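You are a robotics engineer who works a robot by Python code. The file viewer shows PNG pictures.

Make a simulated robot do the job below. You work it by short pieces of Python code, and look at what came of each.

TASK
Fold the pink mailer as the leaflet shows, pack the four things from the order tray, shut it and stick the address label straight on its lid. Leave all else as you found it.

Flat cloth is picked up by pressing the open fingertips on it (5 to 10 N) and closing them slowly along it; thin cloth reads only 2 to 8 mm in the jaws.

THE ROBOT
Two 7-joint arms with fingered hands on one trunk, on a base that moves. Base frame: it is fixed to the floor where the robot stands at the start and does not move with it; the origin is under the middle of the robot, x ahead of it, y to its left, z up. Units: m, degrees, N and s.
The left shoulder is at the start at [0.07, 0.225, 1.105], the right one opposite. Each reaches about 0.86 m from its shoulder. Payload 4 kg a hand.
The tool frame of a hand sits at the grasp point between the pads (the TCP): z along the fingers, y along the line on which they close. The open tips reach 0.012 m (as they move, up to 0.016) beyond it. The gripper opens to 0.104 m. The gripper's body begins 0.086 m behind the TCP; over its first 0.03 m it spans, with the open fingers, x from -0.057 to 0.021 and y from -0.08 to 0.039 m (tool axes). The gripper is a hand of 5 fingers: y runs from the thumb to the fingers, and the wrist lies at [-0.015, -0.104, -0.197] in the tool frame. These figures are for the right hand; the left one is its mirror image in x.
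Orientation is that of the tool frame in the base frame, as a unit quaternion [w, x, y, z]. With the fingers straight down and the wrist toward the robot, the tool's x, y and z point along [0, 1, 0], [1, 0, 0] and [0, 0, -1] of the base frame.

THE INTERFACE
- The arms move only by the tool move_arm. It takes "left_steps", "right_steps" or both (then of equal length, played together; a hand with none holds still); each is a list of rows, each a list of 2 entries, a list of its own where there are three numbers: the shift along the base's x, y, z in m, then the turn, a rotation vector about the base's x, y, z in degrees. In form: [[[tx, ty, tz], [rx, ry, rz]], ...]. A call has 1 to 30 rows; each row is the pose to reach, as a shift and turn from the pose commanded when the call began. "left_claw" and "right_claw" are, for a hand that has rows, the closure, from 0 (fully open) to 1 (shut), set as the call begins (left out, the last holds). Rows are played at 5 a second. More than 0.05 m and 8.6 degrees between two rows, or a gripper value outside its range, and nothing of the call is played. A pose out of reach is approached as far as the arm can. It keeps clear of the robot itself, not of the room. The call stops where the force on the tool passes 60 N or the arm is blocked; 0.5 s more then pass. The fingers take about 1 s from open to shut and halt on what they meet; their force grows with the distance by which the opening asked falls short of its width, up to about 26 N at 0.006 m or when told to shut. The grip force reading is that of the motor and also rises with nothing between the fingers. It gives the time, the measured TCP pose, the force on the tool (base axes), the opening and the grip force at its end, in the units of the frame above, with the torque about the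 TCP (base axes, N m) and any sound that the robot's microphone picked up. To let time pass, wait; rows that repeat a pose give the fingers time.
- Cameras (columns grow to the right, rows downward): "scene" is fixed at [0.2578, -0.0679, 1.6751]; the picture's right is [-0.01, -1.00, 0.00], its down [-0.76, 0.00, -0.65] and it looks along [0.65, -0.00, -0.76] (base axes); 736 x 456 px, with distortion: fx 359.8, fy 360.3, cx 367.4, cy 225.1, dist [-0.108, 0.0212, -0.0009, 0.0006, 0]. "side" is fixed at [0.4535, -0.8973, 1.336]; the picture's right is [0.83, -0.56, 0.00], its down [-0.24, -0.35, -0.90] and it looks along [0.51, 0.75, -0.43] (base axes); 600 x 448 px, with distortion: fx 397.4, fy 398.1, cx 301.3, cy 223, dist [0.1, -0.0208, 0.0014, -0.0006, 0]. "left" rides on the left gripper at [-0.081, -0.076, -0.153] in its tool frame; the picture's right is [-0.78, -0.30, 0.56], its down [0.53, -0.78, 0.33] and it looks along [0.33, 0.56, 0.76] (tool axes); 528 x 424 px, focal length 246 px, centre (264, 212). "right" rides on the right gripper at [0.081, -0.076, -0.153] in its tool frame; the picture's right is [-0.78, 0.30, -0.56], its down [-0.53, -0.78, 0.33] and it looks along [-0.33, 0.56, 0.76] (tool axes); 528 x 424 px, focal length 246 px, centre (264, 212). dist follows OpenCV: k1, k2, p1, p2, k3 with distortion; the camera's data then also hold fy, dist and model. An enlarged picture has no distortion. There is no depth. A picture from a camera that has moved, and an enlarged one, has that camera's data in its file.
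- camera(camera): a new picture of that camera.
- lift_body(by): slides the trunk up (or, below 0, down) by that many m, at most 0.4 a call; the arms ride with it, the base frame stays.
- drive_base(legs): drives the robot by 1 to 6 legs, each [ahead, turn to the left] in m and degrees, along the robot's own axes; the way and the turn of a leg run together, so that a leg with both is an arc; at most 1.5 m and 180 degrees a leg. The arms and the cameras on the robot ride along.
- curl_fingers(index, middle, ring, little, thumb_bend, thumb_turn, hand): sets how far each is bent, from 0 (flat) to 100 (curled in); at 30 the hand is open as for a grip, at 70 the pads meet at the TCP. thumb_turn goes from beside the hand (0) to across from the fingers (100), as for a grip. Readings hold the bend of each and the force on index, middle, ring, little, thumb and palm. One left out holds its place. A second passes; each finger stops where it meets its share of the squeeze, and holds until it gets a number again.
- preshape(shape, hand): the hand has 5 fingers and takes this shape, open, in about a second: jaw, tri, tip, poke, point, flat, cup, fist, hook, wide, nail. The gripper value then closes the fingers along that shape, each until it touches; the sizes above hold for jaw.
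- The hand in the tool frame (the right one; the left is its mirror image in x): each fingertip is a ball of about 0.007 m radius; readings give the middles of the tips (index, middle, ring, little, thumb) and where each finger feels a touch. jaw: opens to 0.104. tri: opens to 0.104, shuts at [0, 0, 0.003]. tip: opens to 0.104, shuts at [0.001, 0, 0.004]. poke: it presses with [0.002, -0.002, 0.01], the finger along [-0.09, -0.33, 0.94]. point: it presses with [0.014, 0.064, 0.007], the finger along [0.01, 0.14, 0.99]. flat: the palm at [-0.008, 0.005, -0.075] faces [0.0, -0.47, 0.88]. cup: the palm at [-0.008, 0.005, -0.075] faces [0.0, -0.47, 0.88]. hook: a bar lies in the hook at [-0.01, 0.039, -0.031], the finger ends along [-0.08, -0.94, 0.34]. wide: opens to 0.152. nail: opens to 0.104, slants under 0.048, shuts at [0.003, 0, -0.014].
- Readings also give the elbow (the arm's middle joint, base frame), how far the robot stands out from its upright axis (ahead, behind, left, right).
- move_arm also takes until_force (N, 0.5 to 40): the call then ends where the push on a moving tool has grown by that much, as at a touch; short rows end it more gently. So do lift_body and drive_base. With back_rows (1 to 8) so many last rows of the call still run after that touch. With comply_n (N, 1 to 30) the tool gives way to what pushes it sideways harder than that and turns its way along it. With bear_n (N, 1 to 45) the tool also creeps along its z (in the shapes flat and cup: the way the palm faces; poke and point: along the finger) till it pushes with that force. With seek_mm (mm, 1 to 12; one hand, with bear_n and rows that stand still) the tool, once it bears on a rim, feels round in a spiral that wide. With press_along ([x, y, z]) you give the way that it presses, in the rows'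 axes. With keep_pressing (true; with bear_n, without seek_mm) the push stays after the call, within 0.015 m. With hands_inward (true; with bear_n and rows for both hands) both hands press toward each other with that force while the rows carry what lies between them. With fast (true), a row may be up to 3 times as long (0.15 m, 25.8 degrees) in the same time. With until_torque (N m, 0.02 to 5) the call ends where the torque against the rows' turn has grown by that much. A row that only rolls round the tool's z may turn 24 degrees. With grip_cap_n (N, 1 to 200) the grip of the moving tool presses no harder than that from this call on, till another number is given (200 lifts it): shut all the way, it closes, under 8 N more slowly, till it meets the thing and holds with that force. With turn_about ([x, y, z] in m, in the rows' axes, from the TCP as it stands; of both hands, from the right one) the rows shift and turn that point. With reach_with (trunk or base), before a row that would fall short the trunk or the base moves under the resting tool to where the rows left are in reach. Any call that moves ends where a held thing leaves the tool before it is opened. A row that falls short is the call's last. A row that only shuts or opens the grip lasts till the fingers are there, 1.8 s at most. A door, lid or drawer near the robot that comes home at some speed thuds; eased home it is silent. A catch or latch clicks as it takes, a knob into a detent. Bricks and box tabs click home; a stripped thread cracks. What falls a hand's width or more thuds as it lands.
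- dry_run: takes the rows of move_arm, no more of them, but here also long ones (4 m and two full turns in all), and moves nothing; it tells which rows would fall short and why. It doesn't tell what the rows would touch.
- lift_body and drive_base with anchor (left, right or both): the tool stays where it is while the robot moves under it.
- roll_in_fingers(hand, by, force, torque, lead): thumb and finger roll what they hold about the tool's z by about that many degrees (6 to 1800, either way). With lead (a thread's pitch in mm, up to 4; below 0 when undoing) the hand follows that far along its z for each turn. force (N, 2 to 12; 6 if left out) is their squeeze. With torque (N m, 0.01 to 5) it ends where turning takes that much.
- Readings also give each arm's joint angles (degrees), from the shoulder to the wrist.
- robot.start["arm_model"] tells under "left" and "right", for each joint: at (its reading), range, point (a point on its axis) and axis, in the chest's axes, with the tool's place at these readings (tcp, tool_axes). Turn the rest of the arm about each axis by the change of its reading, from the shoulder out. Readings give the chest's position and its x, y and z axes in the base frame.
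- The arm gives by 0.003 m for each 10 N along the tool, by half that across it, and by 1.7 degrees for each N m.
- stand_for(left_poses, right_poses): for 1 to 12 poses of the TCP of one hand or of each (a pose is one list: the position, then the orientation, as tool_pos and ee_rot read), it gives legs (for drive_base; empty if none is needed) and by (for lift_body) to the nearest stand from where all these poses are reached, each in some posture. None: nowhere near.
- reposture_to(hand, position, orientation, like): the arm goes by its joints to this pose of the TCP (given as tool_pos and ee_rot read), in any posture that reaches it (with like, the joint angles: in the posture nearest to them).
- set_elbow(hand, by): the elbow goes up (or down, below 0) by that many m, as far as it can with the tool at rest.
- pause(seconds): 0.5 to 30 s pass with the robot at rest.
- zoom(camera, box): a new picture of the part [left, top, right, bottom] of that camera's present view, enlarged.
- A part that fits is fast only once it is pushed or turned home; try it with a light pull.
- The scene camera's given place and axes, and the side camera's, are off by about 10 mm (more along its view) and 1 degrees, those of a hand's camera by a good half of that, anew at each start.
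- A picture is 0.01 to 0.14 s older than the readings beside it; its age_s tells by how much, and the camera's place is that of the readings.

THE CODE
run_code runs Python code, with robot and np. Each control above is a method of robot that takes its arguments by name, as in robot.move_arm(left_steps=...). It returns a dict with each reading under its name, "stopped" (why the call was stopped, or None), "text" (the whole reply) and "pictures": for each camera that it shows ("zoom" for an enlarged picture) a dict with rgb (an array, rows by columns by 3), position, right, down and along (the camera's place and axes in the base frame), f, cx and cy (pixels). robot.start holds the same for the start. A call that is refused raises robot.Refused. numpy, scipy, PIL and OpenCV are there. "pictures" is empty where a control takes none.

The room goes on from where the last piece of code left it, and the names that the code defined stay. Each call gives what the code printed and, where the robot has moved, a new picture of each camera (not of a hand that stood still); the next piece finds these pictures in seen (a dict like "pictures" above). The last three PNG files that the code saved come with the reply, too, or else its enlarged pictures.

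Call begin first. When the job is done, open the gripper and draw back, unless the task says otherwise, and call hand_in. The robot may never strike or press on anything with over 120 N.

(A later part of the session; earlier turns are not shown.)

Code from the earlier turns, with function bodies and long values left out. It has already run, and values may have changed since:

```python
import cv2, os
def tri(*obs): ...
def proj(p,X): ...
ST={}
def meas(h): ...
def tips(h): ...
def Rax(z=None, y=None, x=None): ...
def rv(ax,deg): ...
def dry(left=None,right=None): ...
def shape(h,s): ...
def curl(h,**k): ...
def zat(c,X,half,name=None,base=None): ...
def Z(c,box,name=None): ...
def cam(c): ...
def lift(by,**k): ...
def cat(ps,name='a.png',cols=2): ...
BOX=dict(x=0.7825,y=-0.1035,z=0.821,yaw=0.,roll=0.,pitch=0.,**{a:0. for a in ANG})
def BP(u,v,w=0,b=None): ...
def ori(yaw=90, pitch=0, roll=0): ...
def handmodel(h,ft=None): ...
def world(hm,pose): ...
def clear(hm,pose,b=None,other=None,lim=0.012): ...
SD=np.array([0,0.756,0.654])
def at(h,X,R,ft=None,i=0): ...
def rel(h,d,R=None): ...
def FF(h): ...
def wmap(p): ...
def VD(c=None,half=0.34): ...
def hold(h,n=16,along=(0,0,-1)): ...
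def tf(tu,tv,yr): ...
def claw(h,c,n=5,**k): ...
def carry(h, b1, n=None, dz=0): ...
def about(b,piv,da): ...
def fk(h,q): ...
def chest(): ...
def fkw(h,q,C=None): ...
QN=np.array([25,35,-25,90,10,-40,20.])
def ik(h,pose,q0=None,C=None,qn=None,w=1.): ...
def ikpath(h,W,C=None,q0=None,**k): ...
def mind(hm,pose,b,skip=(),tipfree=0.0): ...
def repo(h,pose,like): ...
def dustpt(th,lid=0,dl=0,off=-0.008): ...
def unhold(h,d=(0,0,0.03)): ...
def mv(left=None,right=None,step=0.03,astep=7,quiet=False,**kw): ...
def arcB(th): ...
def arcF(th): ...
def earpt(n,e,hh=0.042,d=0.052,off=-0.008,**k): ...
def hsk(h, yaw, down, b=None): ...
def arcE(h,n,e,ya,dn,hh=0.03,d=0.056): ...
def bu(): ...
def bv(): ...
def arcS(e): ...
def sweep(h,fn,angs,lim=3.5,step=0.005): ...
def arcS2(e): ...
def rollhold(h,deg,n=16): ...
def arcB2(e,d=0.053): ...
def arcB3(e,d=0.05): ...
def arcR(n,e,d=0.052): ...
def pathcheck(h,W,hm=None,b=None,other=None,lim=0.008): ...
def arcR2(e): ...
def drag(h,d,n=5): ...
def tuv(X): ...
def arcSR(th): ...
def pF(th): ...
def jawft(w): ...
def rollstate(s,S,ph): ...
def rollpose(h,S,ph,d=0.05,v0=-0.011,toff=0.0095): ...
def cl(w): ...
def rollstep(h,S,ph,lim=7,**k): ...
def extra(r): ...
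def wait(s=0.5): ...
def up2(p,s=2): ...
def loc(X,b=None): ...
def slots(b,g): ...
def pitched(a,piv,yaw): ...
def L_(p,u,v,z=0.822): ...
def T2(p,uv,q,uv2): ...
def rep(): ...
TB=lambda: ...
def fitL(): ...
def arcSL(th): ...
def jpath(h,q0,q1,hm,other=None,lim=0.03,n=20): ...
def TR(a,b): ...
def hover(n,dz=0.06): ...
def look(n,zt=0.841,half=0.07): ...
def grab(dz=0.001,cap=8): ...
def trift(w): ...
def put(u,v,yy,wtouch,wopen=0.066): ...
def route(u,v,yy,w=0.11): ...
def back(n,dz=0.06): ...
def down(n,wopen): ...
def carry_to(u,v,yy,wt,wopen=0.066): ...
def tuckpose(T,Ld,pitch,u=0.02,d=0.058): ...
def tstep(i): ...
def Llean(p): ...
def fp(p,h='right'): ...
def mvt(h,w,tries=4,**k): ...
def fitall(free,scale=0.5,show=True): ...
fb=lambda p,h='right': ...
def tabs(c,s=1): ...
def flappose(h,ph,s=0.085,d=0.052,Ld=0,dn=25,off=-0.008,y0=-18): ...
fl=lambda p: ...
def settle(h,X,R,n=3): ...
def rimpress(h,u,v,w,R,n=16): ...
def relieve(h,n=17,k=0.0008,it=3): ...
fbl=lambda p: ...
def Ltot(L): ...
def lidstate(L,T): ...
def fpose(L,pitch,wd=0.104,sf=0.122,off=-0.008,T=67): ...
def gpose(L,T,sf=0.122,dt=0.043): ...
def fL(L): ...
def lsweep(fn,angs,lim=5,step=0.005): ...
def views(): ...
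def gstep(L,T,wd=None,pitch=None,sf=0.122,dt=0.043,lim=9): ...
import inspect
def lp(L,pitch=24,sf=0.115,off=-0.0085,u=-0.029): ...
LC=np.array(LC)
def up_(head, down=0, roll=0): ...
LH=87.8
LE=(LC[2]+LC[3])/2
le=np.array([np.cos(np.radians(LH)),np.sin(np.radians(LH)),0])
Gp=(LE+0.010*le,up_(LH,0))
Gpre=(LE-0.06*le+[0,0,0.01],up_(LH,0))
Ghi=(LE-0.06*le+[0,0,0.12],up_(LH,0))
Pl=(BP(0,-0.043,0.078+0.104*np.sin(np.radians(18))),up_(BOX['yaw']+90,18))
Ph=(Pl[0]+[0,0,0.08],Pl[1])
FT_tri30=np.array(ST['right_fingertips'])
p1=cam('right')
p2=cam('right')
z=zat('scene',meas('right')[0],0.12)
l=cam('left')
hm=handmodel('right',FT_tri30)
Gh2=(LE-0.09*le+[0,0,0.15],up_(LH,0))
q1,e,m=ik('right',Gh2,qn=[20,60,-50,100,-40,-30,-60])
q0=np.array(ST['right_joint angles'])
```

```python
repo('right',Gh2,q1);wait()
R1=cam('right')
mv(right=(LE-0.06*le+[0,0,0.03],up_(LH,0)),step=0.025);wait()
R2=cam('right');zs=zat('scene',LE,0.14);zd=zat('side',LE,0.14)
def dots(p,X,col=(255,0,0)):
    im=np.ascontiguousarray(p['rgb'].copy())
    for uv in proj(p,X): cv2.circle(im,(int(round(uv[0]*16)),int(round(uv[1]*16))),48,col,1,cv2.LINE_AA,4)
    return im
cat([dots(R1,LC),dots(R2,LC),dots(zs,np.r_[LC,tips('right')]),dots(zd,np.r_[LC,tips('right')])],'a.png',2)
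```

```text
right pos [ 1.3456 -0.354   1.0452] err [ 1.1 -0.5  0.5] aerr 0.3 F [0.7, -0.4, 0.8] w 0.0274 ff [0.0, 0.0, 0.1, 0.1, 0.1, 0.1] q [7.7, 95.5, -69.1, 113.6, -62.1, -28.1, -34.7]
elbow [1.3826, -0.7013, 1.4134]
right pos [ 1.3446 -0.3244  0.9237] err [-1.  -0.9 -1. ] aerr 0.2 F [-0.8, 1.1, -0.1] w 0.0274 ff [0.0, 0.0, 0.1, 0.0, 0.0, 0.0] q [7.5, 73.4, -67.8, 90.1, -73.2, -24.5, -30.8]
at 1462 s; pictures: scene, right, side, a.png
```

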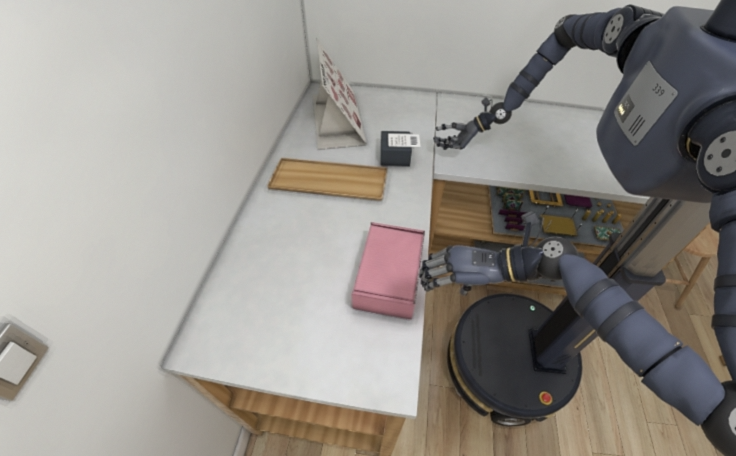

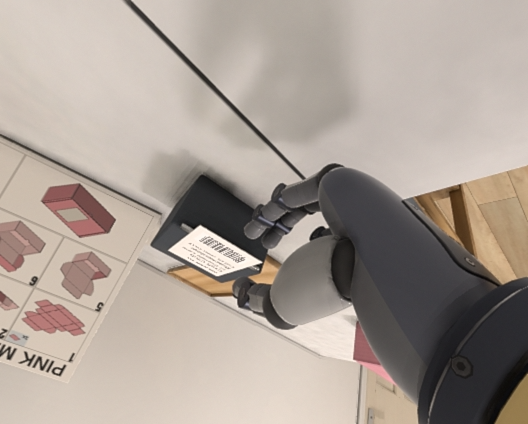

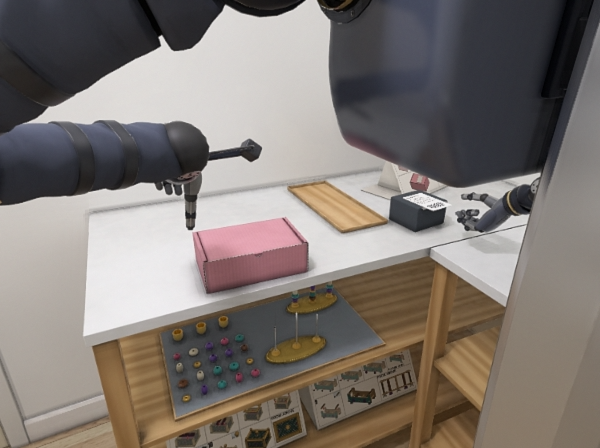

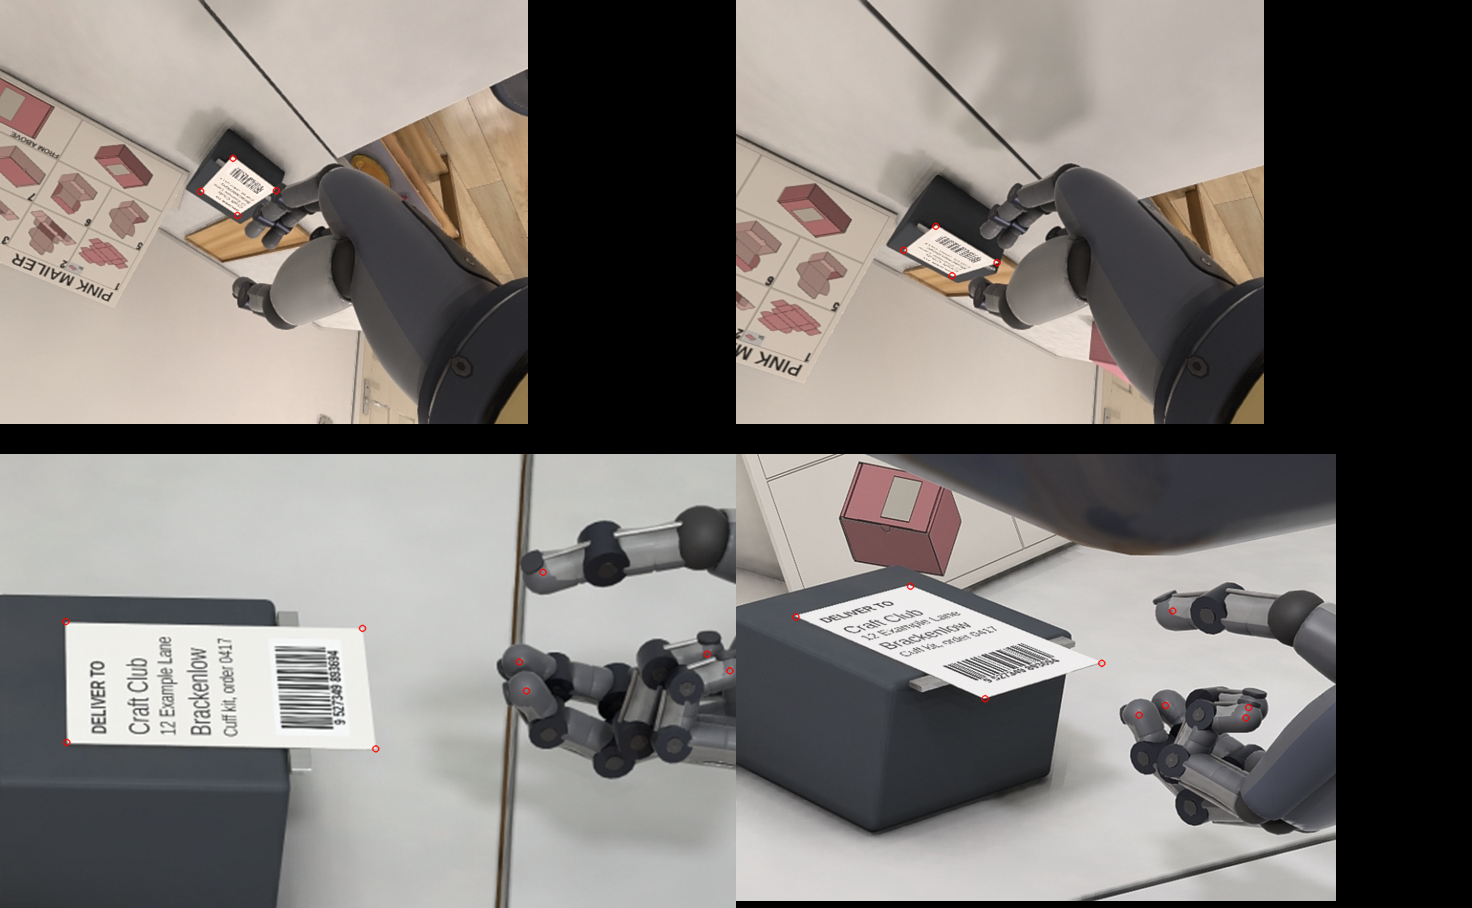

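```python
zl=Z('right',[0,130,180,275]);zl=dict(zl);zl['rgb']=np.ascontiguousarray(zl['rgb'][::-1,::-1])
mv(right=(LE-0.035*le+[0,0,-0.001],up_(LH,0)),step=0.012,until_force=4);wait()
G0=(LE+0.008*le+[0,0,-0.001],up_(LH,0))
mv(right=G0,step=0.005,until_force=2.5);wait()
print(tips('right')[[0,1,4]],ST['right_finger forces'],FF('right'))
R2=zat('right',LE,0.09);zs=zat('scene',LE,0.09);zd=zat('side',LE,0.09)
cat([zl,dots(R2,LC),dots(zs,np.r_[LC,tips('right')]),dots(zd,np.r_[LC,tips('right')])],'a.png',2)
```

```text
right pos [ 1.3469 -0.2993  0.8947] err [ 0.3 -0.7  1. ] aerr 0.2 F [-0.1, 0.0, 0.1] w 0.0274 ff [0.0, 0.0, 0.0, 0.1, 0.0, 0.0] q [10.3, 66.4, -67.1, 81.0, -78.6, -20.8, -27.1]
right pos [ 1.3479 -0.2552  0.8936] err [-0.4  0.4 -0.1] aerr 0.2 F [-0.8, 0.3, -0.1] w 0.0274 ff [0.0, 0.0, 0.0, 0.1, 0.0, 0.0] q [15.2, 62.2, -65.8, 76.1, -76.1, -15.3, -30.7]
[[ 1.3576 -0.2508  0.8714]
 [ 1.3393 -0.2511  0.8714]
 [ 1.3488 -0.2517  0.9165]] [0.0, 0.1, 0.1, 0.0, 0.0, 0.1] [-0.1  0.6  0.4]
at 1467 s; pictures: scene, right, side, a.png
```

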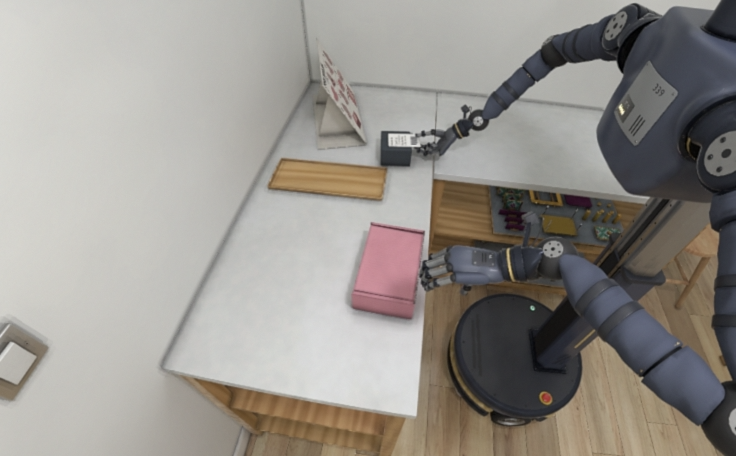

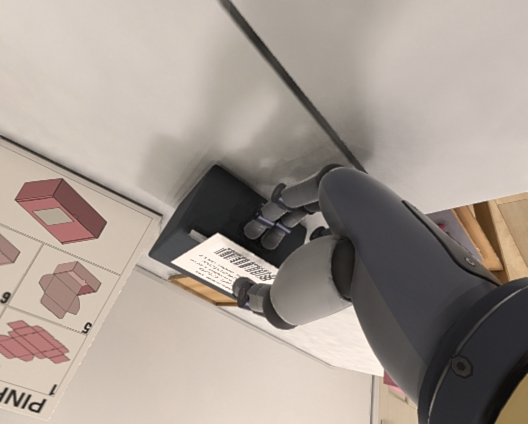

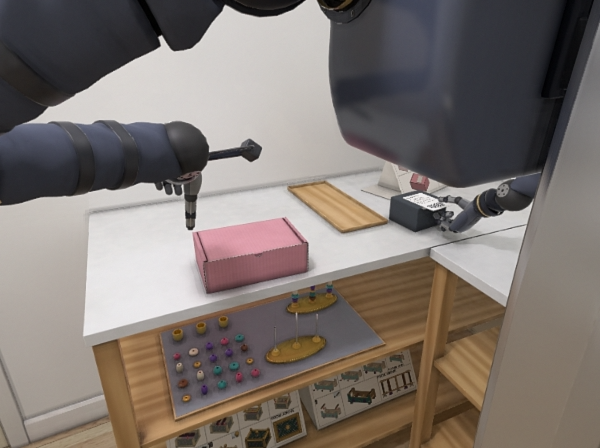

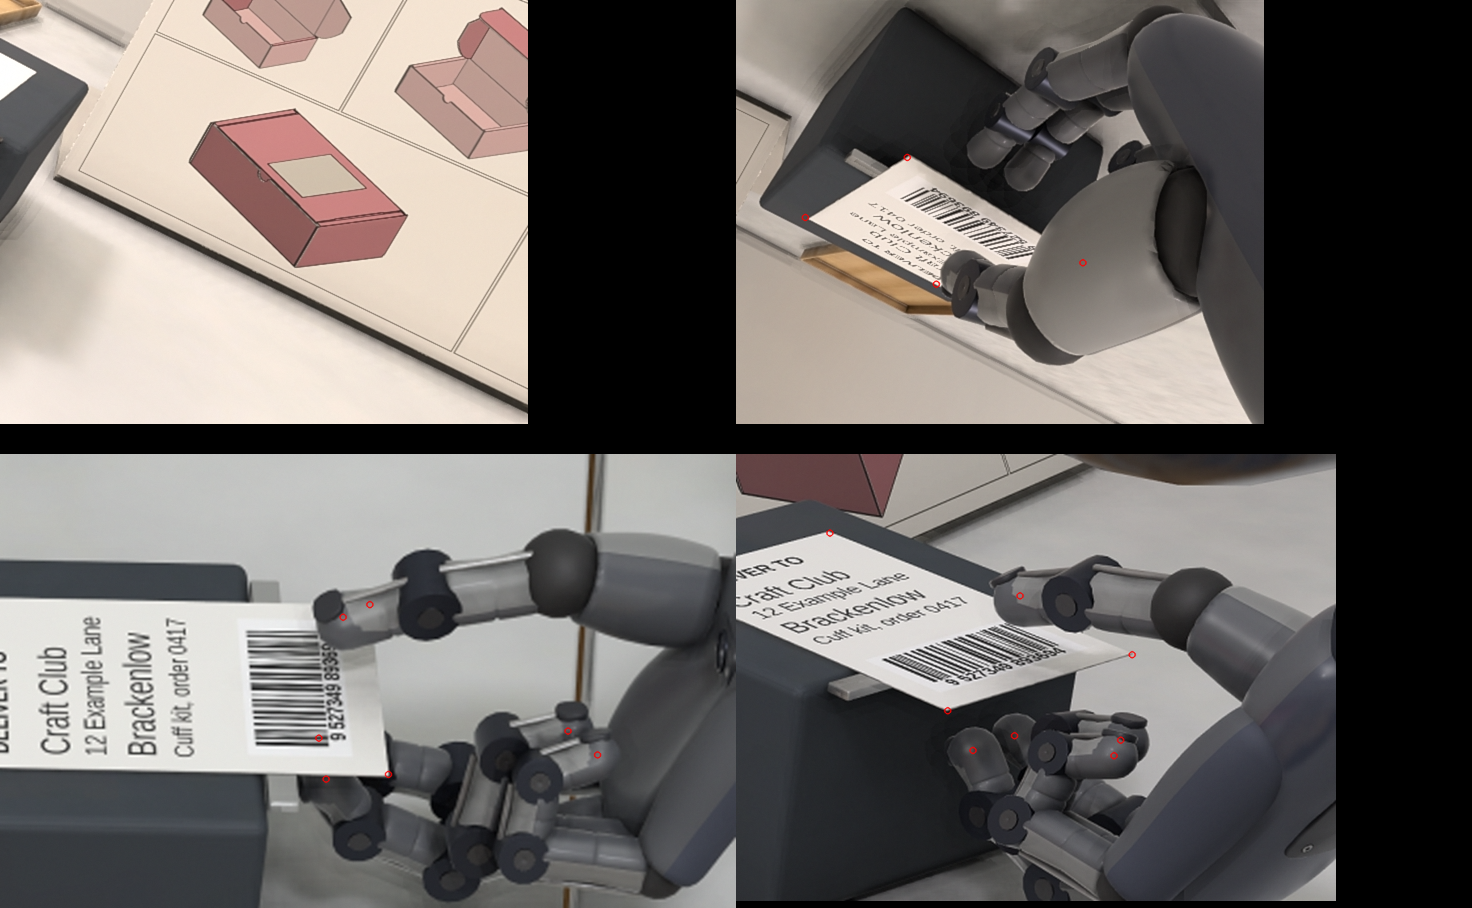

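```python
Hm=cv2.getPerspectiveTransform(np.float32([(216,124),(295,110),(405,214),(318,225)]),np.float32([(-.119,-.078),(-.119,.078),(.119,.078),(.119,-.078)]))
print(cv2.perspectiveTransform(np.float32([[(268,163),(327,154),(366,188),(304,198)]]),Hm))
claw('right',cl(0.014),5,grip_cap_n=6);wait();print(tips('right')[[0,1,4]],ST['right_finger forces'],FF('right'))
claw('right',1.0,10,grip_cap_n=6);wait();print(tips('right')[[0,1,4]],ST['right_fingertips'],ST['right_finger forces'],FF('right'),ST['right_width'],ST['right_touch'])
R2=zat('right',LE,0.09);zs=zat('scene',LE+0.03*le,0.11);zd=zat('side',LE+0.03*le,0.1)
cat([dots(R2,LC),dots(zs,np.r_[LC,tips('right')]),dots(zd,np.r_[LC,tips('right')])],'a.png',2)
```

```text
[[[-0.0202 -0.0567]
  [-0.0198  0.055 ]
  [ 0.0587  0.0602]
  [ 0.0614 -0.056 ]]]
[[ 1.3575 -0.2515  0.8804]
 [ 1.3388 -0.2506  0.8794]
 [ 1.3486 -0.2528  0.9085]] [0.0, 0.1, 0.0, 0.0, 0.1, 0.1] [-0.3 -0.6  0.1]
[[ 1.3563 -0.2518  0.8906]
 [ 1.3402 -0.2515  0.889 ]
 [ 1.3481 -0.2528  0.9024]] [[0.0082, 0.003, 0.0035], [-0.0079, 0.0046, 0.0032], [-0.025, -0.0044, -0.0663], [-0.037, -0.0051, -0.0708], [0.0, -0.0088, 0.0022]] [2.6, 2.7, 0.0, 0.1, 5.0, 0.1] [ 0.9 -0.3 -0.2] 0.0002 [[0.009, -0.0019, 0.0041], [-0.0076, -0.0022, 0.0041], None, None, [0.0, -0.002, 0.0024]]
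at 1472 s; pictures: scene, right, side, a.png
```

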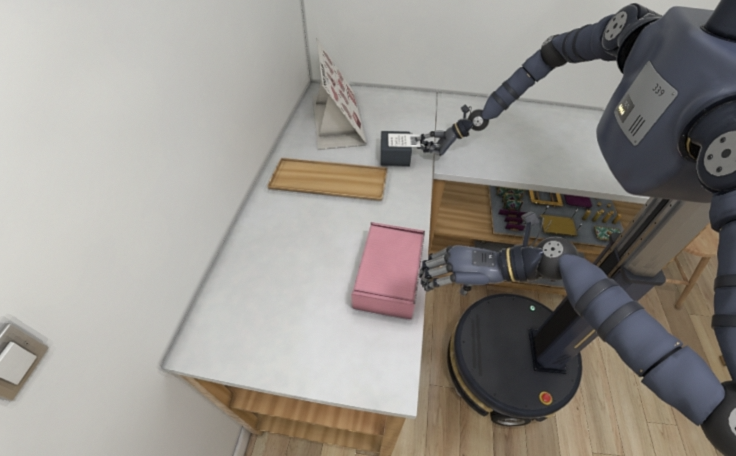

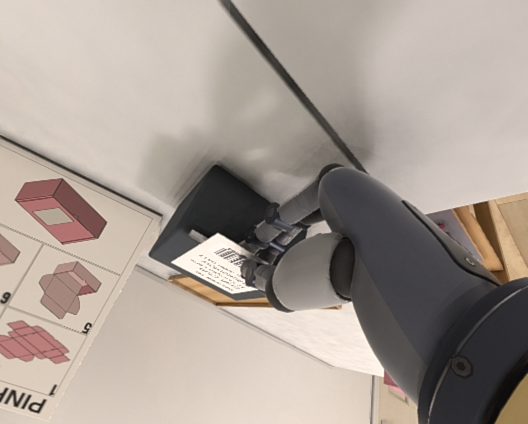

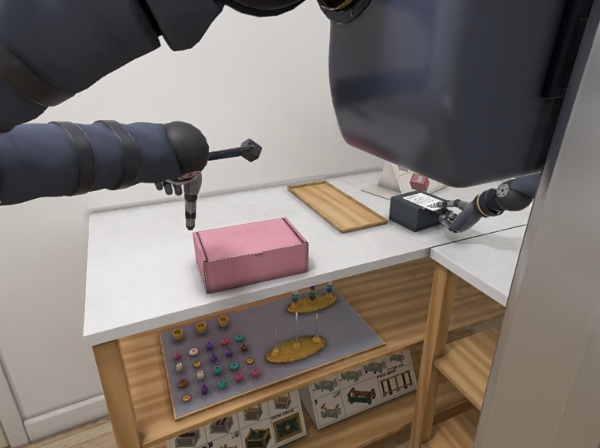

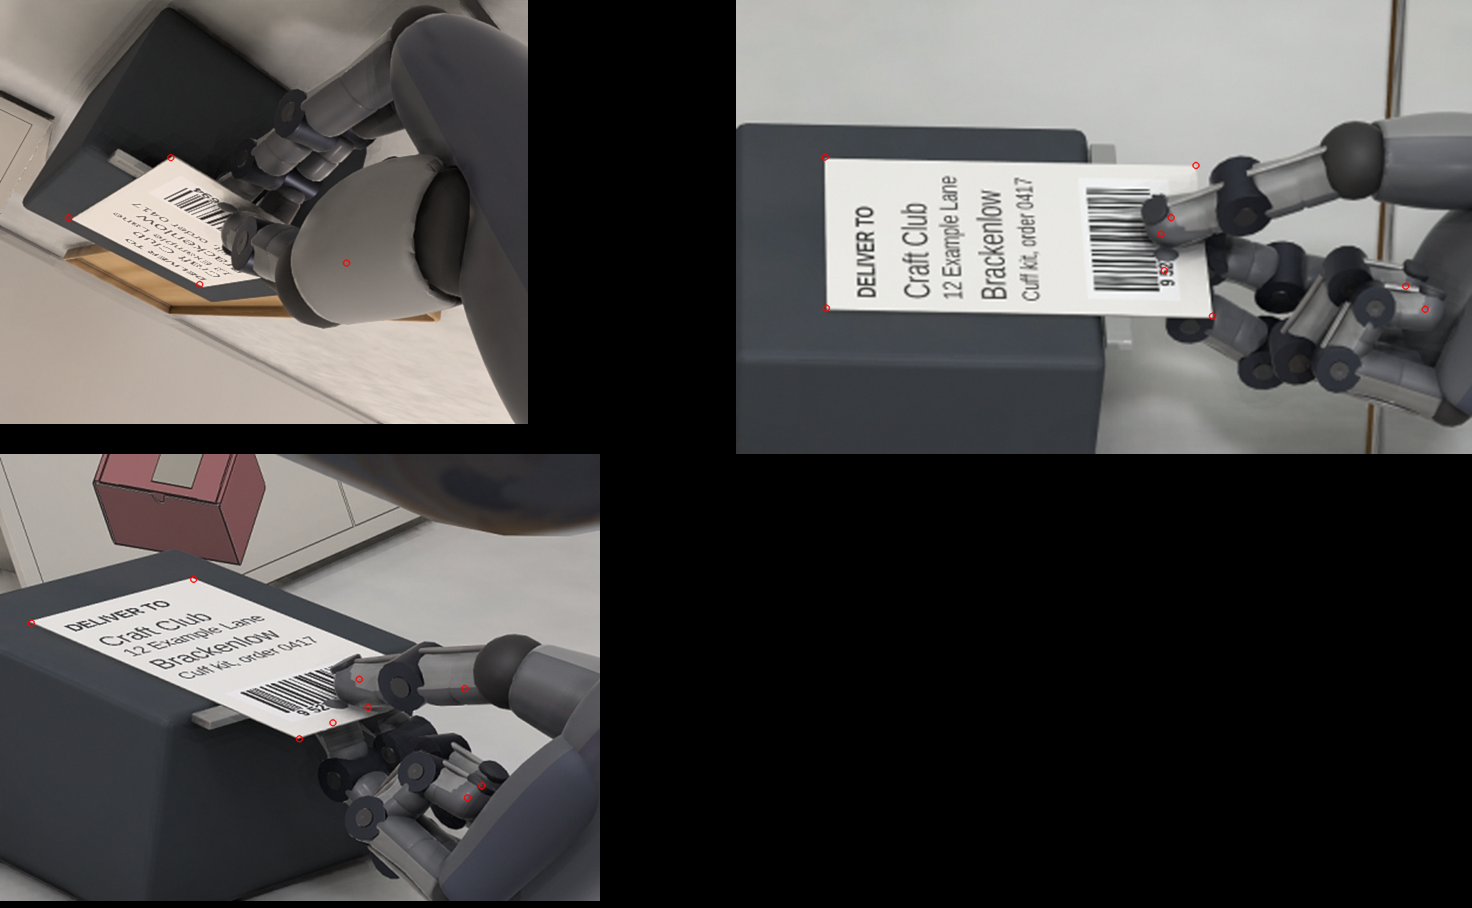

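```python
for k in range(4):
    r=mv(right=rel('right',-0.003*le+np.array([0,0,0.002])),step=0.002,until_force=5,quiet=True);wait()
    print(k,FF('right'),ST['right_finger forces'],ST['right_ft_torque'],np.round(meas('right')[0]-G0[0],4))
    if r['stopped']: break
R2=zat('right',LE,0.09);zs=zat('scene',LE+0.03*le,0.11);zd=zat('side',LE+0.03*le,0.1)
cat([dots(R2,LC),dots(zs,np.r_[LC,tips('right')]),dots(zd,np.r_[LC,tips('right')])],'a.png',2)
```

```text
0 [ 0.6 -0.1  0.4] [2.5, 2.7, 0.0, 0.1, 5.2, 0.0] [0.01, 0.0, -0.01] [ 0.0007 -0.0021  0.0016]
1 [-0.2 -0.3 -0.3] [2.5, 2.7, 0.0, 0.0, 5.2, 0.0] [-0.02, -0.01, 0.03] [ 0.0005 -0.0062  0.0039]
2 [-0.5  0.5 -0.6] [2.3, 3.0, 0.0, 0.0, 5.2, 0.0] [-0.01, 0.01, 0.02] [-0.0008 -0.0098  0.0057]
3 [-0.3  0.6  0.7] [2.3, 2.8, 0.0, 0.0, 5.2, 0.0] [-0.02, 0.01, -0.01] [ 0.0004 -0.0115  0.0077]
at 1478 s; pictures: scene, right, side, a.png
```

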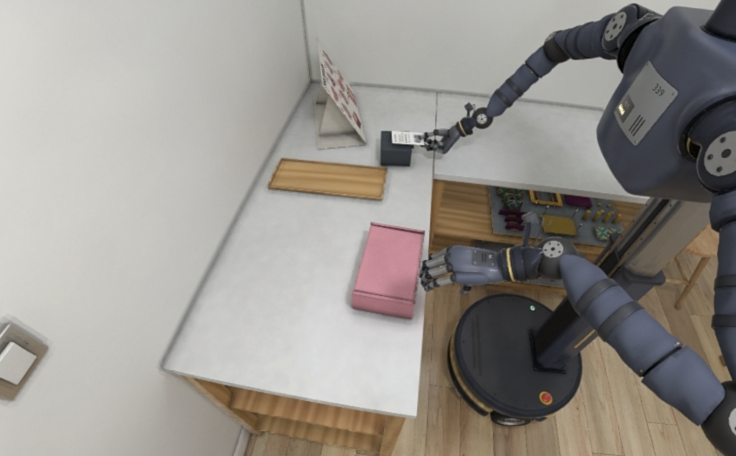

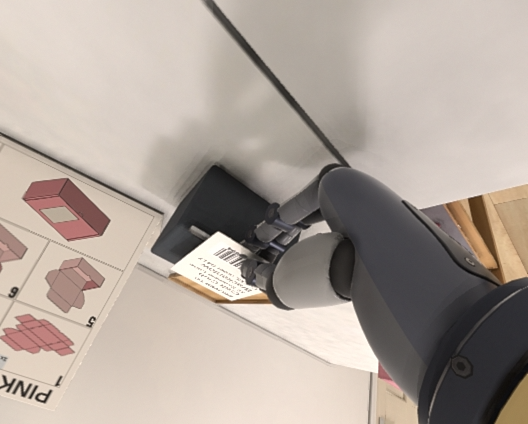

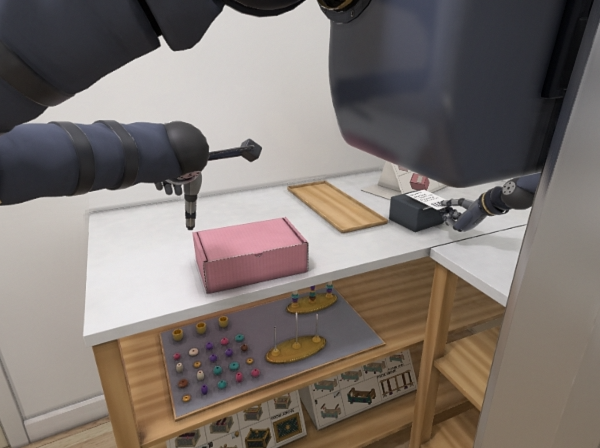

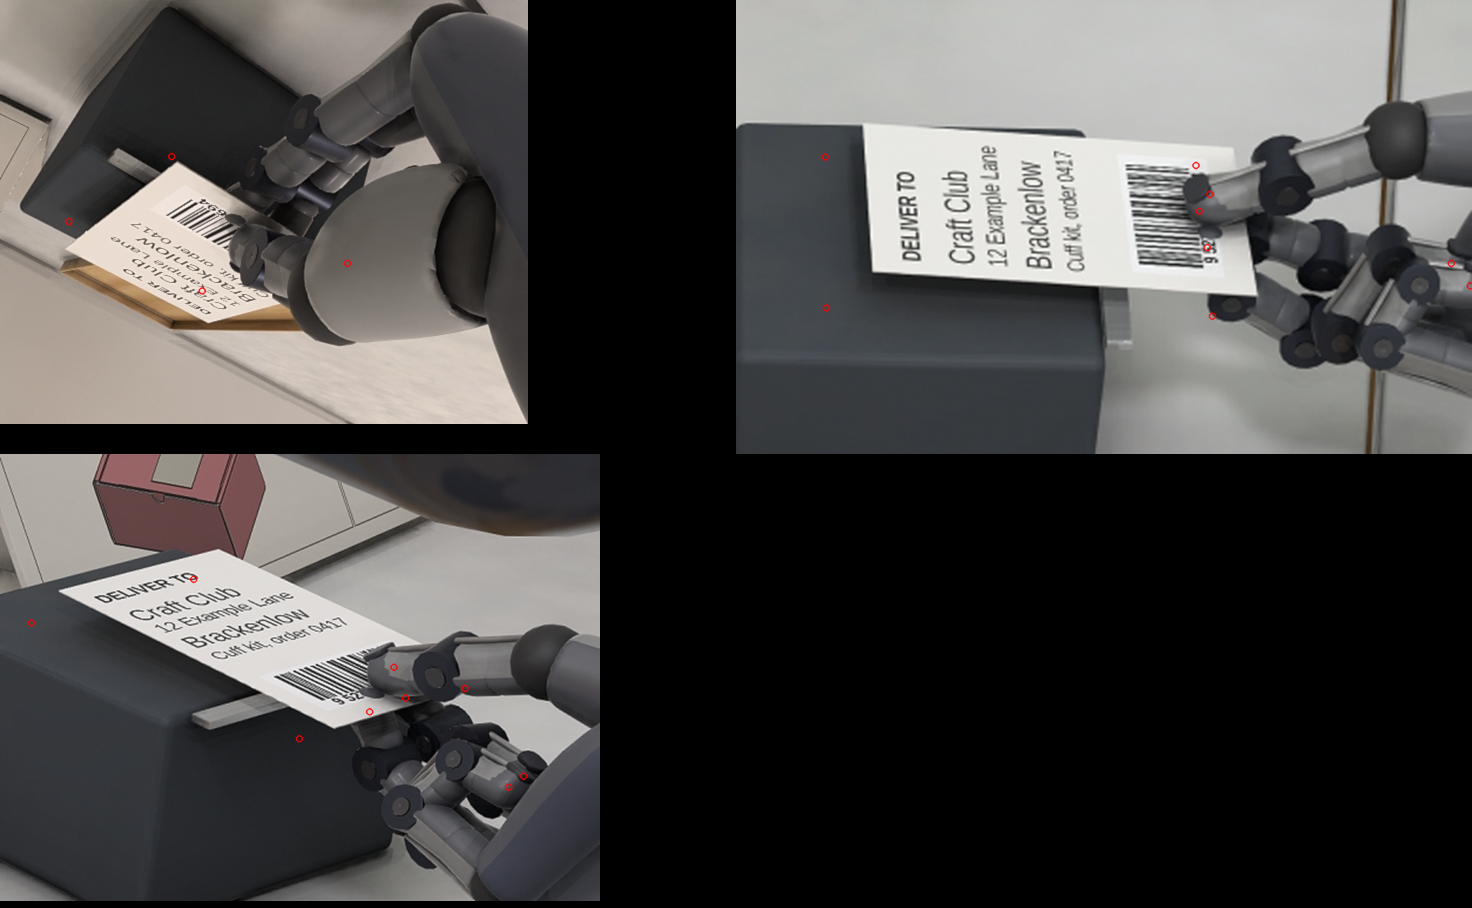

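```python
mv(right=rel('right',-0.05*le+np.array([0,0,0.09])),step=0.012);wait()
UL=0.015
def plp(dz=0,t=20,v=-0.046): return (BP(UL,v,0.0775+0.104*np.sin(np.radians(t-3))+dz),up_(BOX['yaw']+90,t))
W1=[(np.array([1.2,-0.26,1.03]),up_(86,8)),(np.array([1.0,-0.22,1.03]),up_(82,16)),plp(0.08),plp(0.0)]
print(dry(right=W1))
ikpath('right',W1,q0=ST['right_joint angles'],qn=[20,30,-50,90,-30,-50,-80])
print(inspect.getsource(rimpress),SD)
```

```text
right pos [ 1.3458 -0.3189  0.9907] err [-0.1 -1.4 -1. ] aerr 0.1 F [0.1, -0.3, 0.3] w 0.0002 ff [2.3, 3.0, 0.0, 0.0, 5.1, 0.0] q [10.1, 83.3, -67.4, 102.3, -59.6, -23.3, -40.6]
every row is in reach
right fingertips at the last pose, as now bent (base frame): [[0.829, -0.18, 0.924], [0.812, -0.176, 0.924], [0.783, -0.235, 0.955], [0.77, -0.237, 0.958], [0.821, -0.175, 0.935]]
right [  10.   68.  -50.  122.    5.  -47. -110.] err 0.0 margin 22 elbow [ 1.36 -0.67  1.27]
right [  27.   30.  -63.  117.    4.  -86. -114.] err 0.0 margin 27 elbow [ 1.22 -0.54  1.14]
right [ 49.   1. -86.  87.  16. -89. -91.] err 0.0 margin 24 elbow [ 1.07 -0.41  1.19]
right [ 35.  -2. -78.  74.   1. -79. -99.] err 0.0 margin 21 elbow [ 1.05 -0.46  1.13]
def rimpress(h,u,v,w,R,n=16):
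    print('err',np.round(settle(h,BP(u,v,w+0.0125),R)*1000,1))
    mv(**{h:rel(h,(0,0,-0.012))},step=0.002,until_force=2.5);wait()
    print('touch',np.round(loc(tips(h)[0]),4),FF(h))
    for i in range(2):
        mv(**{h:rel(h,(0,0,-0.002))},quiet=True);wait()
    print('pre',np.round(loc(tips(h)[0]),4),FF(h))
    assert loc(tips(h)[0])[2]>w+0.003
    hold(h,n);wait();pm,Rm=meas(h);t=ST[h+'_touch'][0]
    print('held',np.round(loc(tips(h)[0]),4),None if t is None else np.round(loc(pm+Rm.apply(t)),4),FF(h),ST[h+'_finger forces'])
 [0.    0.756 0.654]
at 1480 s; pictures: scene, right, side
```

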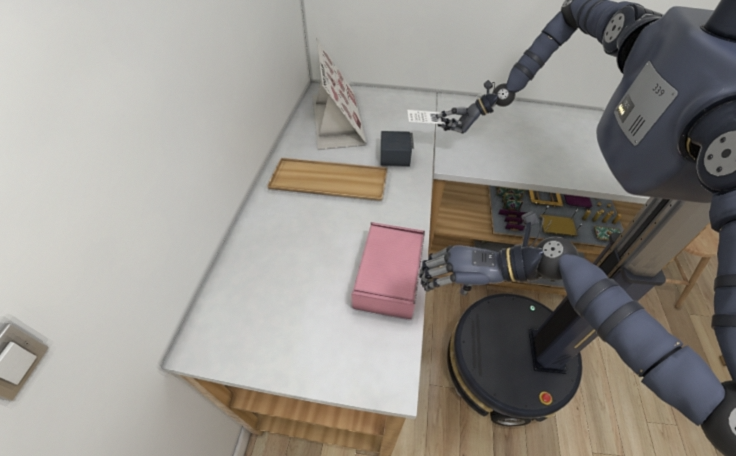

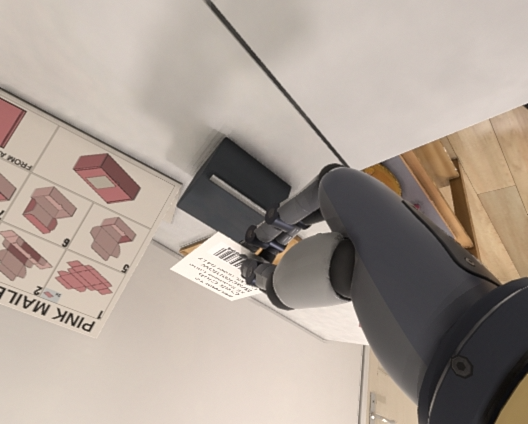

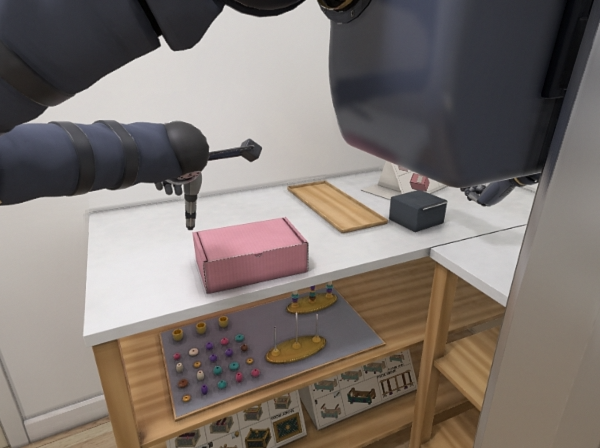

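```python
mv(left=rel('left',-0.06*bu()+np.array([0,0,0.02])),step=0.03,quiet=True)
shape('left','point');wait();curl('left',thumb_bend=100,thumb_turn=100);wait();print(ST['left_fingertips'],ST['left_bend'])
hmR=handmodel('right');hmL=handmodel('left')
BOX['Lid']=Ltot(91)
for yaw,pit in [(10,15),(25,15),(25,25),(40,15)]:
    Rl=ori(yaw,pit);W=[at('left',BP(-0.14,0.03,0.2),Rl),at('left',BP(UL,0.04,0.13),Rl),at('left',BP(UL,0.04,0.087),Rl)]
    print(yaw,pit,clear(hmL,W[-1],None,(hmR,plp(0)),0.05))
    ikpath('left',W,q0=ST['left_joint angles'],qn=[35,45,-55,105,20,-70,60])
print(ST['left_joint angles'])
for t in (14,17,20,23): print(t,clear(hmR,plp(0,t),None,None,0.03))
```

```text
[[-0.0139, 0.0619, -0.0006], [0.0101, -0.0071, -0.057], [0.0243, -0.0089, -0.0622], [0.0364, -0.0102, -0.0665], [-0.0124, 0.0355, -0.034]] [29.0, 100.0, 100.0, 100.0, 100.0, 93.0]
10 15 {'B': 'ring 29', 'Lid': 'index 2', 'DL': 'ring 41', 'eBL': 'little 48', 'SL': 'little 46', 'IL': 'ring 41'}
left [ 54.  48. -68.  57. -51.  59.  91.] err 0.0 margin 55 elbow [ 0.41 -0.37  1.27]
left [ 55.  34. -83.  59. -48.  39.  95.] err 0.0 margin 57 elbow [ 0.48 -0.34  1.24]
left [ 52.  28. -83.  48. -43.  41.  85.] err 0.0 margin 46 elbow [ 0.51 -0.34  1.22]
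25 15 {'B': 'index 33', 'Lid': 'index 2', 'DL': 'little 41', 'eBL': 'little 48', 'SL': 'little 44', 'IL': 'little 41', 'hand': 'camera 12'}
left [ 51.  57. -72.  76. -53.  38. 107.] err 0.0 margin 65 elbow [ 0.37 -0.4   1.28]
left [ 56.  40. -91.  75. -61.  17. 120.] err 0.0 margin 52 elbow [ 0.44 -0.35  1.25]
left [ 54.  36. -94.  66. -40.  16.  99.] err 0.0 margin 53 elbow [ 0.46 -0.35  1.23]
25 25 {'B': 'index 33', 'Lid': 'index 2', 'Tuck': 'thumb 50', 'DL': 'little 27', 'eBL': 'little 35', 'eFL': 'thumb 47', 'SL': 'little 32', 'IL': 'little 27', 'hand': 'camera 25'}
left [ 46.  56. -71.  71. -31.  38.  84.] err 0.0 margin 69 elbow [ 0.37 -0.41  1.27]
left [ 48.  40. -84.  70. -24.  19.  78.] err 0.0 margin 63 elbow [ 0.44 -0.37  1.22]
left [ 43.  34. -80.  60. -20.  23.  69.] err 0.0 margin 57 elbow [ 0.47 -0.38  1.2 ]
40 15 {'F': 'thumb 49', 'B': 'index 33', 'Lid': 'index 2', 'Tuck': 'thumb 46', 'DL': 'little 44', 'SL': 'little 48', 'IL': 'little 44', 'hand': 'camera -32'}
left [ 38.  60. -61.  90.  96. -25. -37.] err 0.0 margin 54 elbow [ 0.35 -0.44  1.27]
left [ 37.  40. -67.  87.  48. -22.   5.] err 0.0 margin 57 elbow [ 0.43 -0.4   1.2 ]
left [ 33.  36. -65.  79.  54. -18.  -6.] err 0.0 margin 59 elbow [ 0.45 -0.41  1.17]
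[10.4, 77.6, -48.5, 131.9, -12.6, -47.3, 88.1]
14 {'F': 'middle -6', 'Lid': 'middle -6', 'Tuck': 'middle -6'}
17 {'F': 'middle -2', 'Lid': 'middle 1', 'Tuck': 'middle 1'}
20 {'F': 'middle 4', 'Lid': 'middle 7', 'Tuck': 'middle 7'}
23 {'F': 'middle 11', 'Lid': 'middle 14', 'Tuck': 'middle 14'}
at 1485 s; pictures: scene, left, side
```

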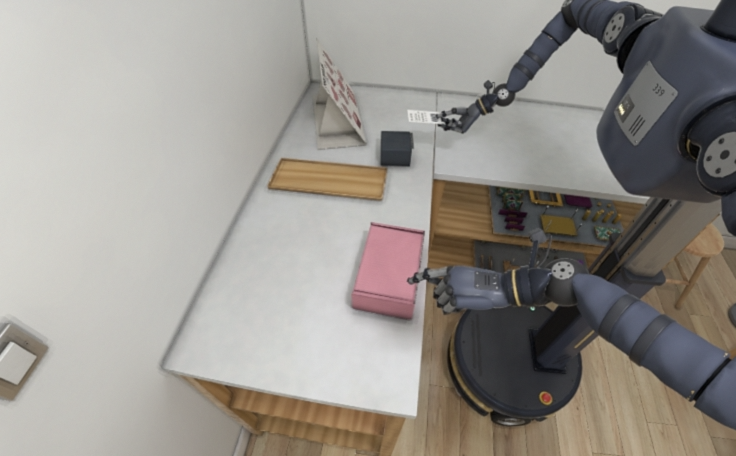

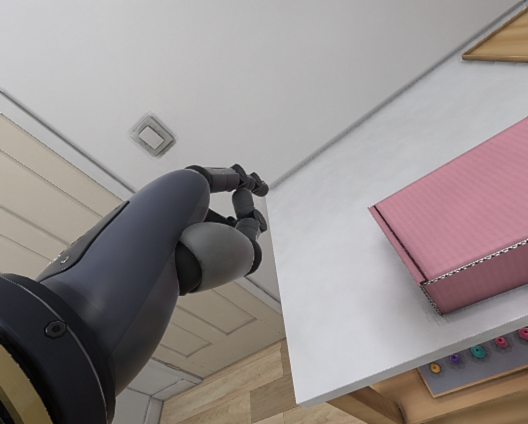

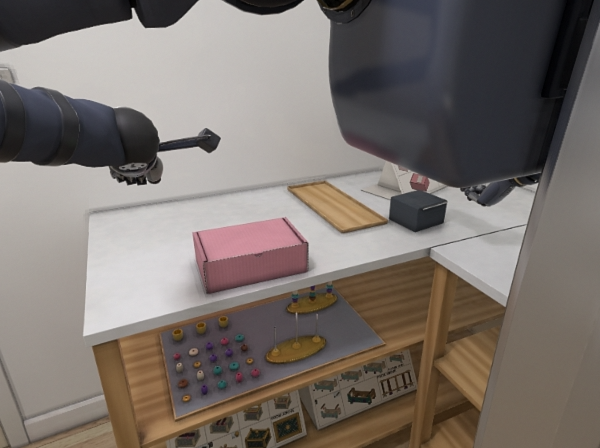

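```python
BS=zat('scene',BP(0,0,0.06),0.2);BD=zat('side',BP(0,0,0.06),0.17)
cat([BS,BD],'b.png',2)
W1=[(np.array([1.2,-0.26,1.03]),up_(86,8)),(np.array([1.0,-0.22,1.03]),up_(82,18)),plp(0.05,23)]
mv(right=W1,step=0.022,astep=5);wait()
print(ST['right_elbow'],ST['right_finger forces'])
zs=zat('scene',BP(0,0,0.1),0.2);zd=zat('side',BP(0,0,0.1),0.17);l=cam('left');r_=cam('right')
cat([zs,zd,l,r_],'a.png',2)
```

```text
right pos [ 0.8219 -0.1814  0.9878] err [ 2.4 -1.   3.7] aerr 0.4 F [0.5, -0.6, 0.8] w 0.0002 ff [2.4, 3.3, 0.0, 0.1, 5.6, 0.0] q [42.0, -0.4, -79.0, 83.8, 11.2, -88.5, -98.9]
[1.067, -0.4362, 1.1588] [2.4, 3.3, 0.0, 0.1, 5.6, 0.0]
at 1491 s; pictures: scene, right, side, b.png, a.png
```

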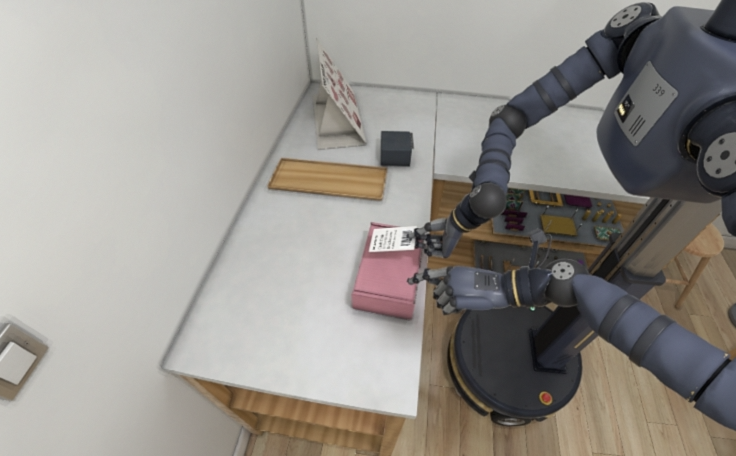

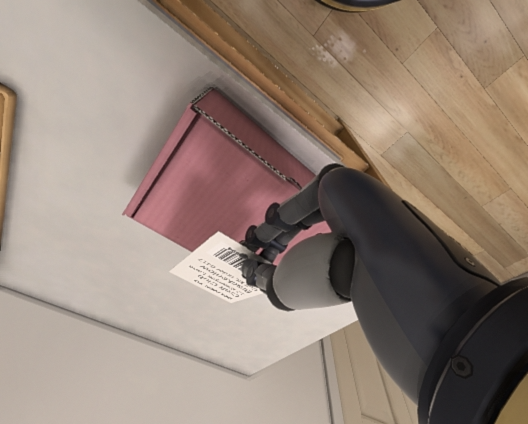

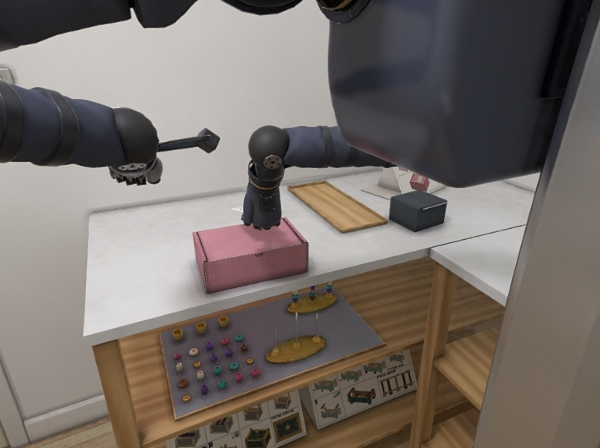

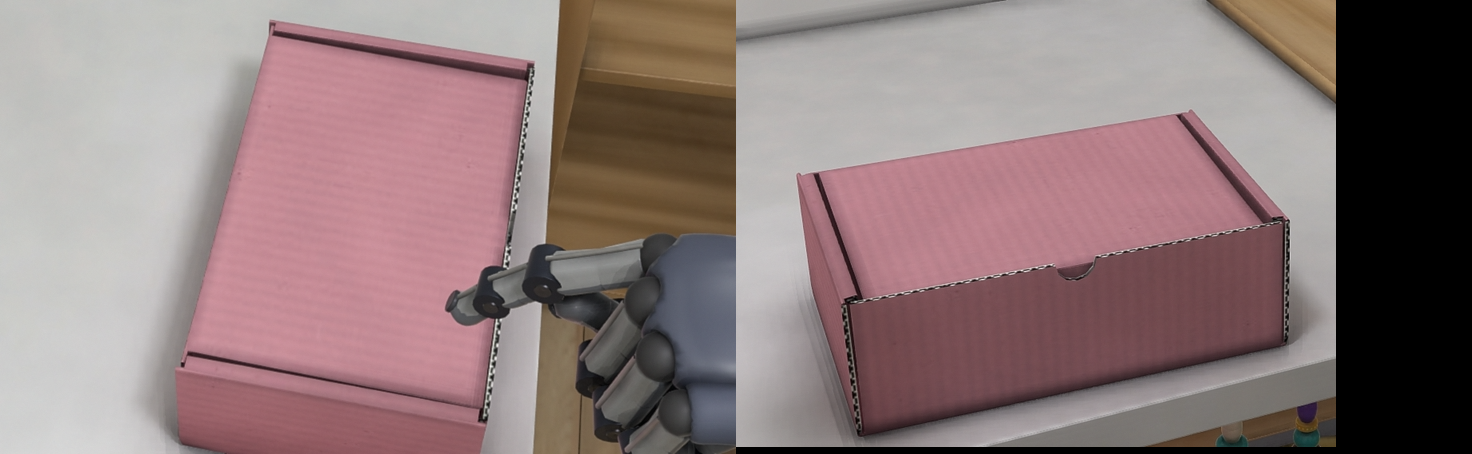

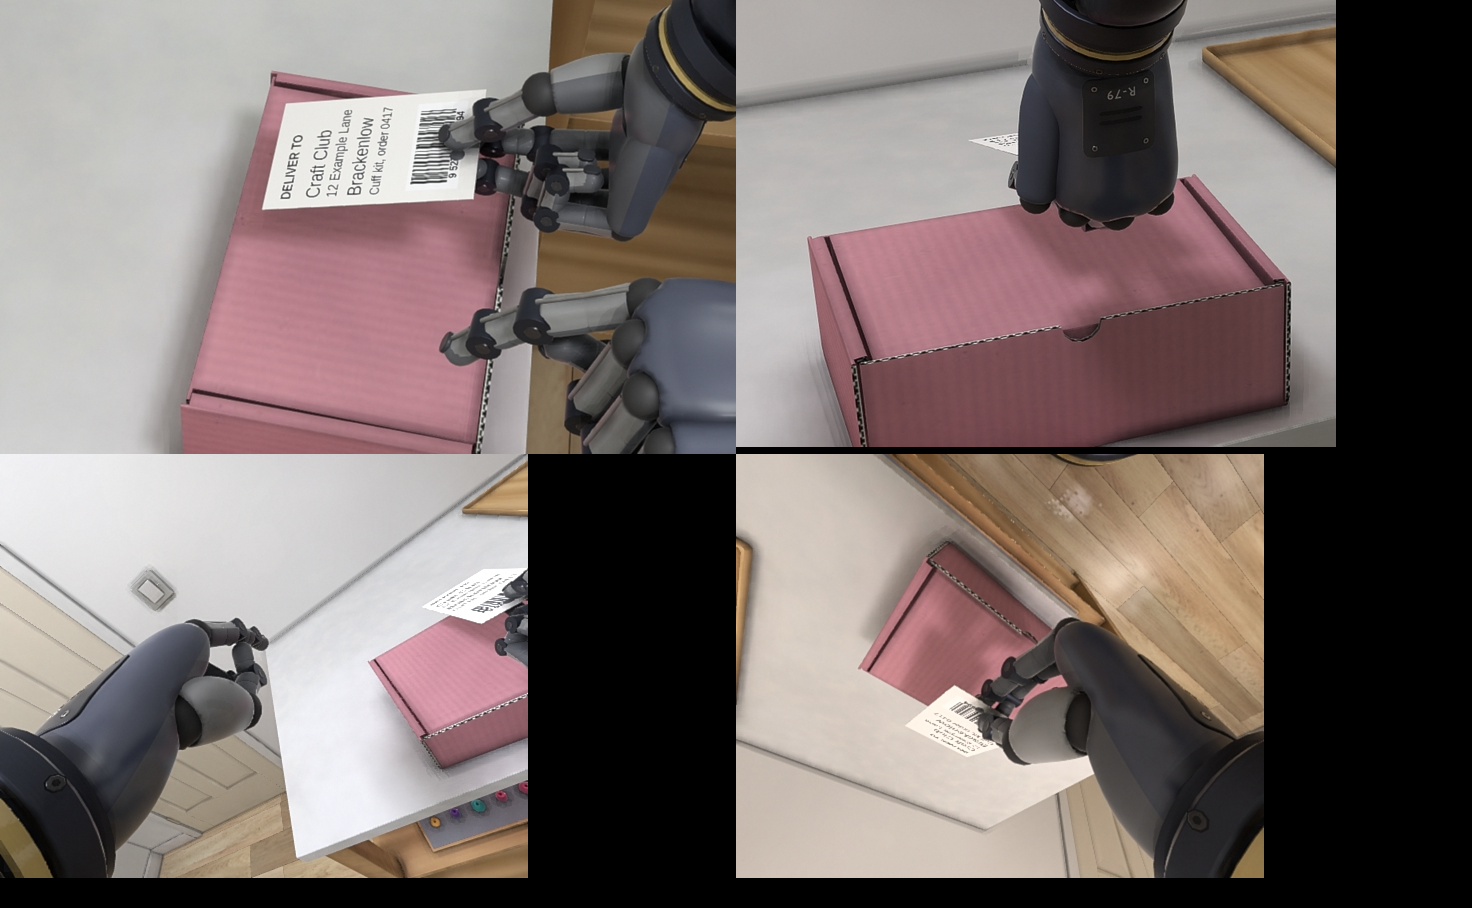

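```python
BC=[]
for a,b in [((176,368),(62,175)),((271,20),(456,111)),((534,62),(553,217)),((486,422),(107,302))]:
    x,e=tri((BS,*a),(BD,*b));BC.append(x);print(np.round(loc(x),4),e)
BC=np.array(BC);d=BC[1]+BC[2]-BC[0]-BC[3];d2=BC[0]+BC[1]-BC[2]-BC[3];print('yaw',np.degrees(np.arctan2(d[1],d[0])),np.degrees(np.arctan2(d2[1],d2[0]))-90,loc(BC.mean(0)))
zs=zat('scene',BP(0.015,0,0.145),0.11);zr=Z('right',[150,205,290,317]);zl=Z('left',[408,95,528,191]);zd=zat('side',BP(0,0.03,0.135),0.08)
cat([zs,zd,zl,zr],'a.png',2)
```

```text
[-0.1157  0.0795  0.0778] [0.0002, 0.0002]
[0.122  0.0773 0.0781] [0.0, 0.0]
[ 0.1206 -0.0773  0.0795] [0.0009, 0.0009]
[-0.1163 -0.0762  0.08  ] [0.0004, 0.0004]
yaw -12.097294668157168 -12.05939564922646 [0.0026 0.0008 0.0788]
at 1491 s; pictures: a.png
```

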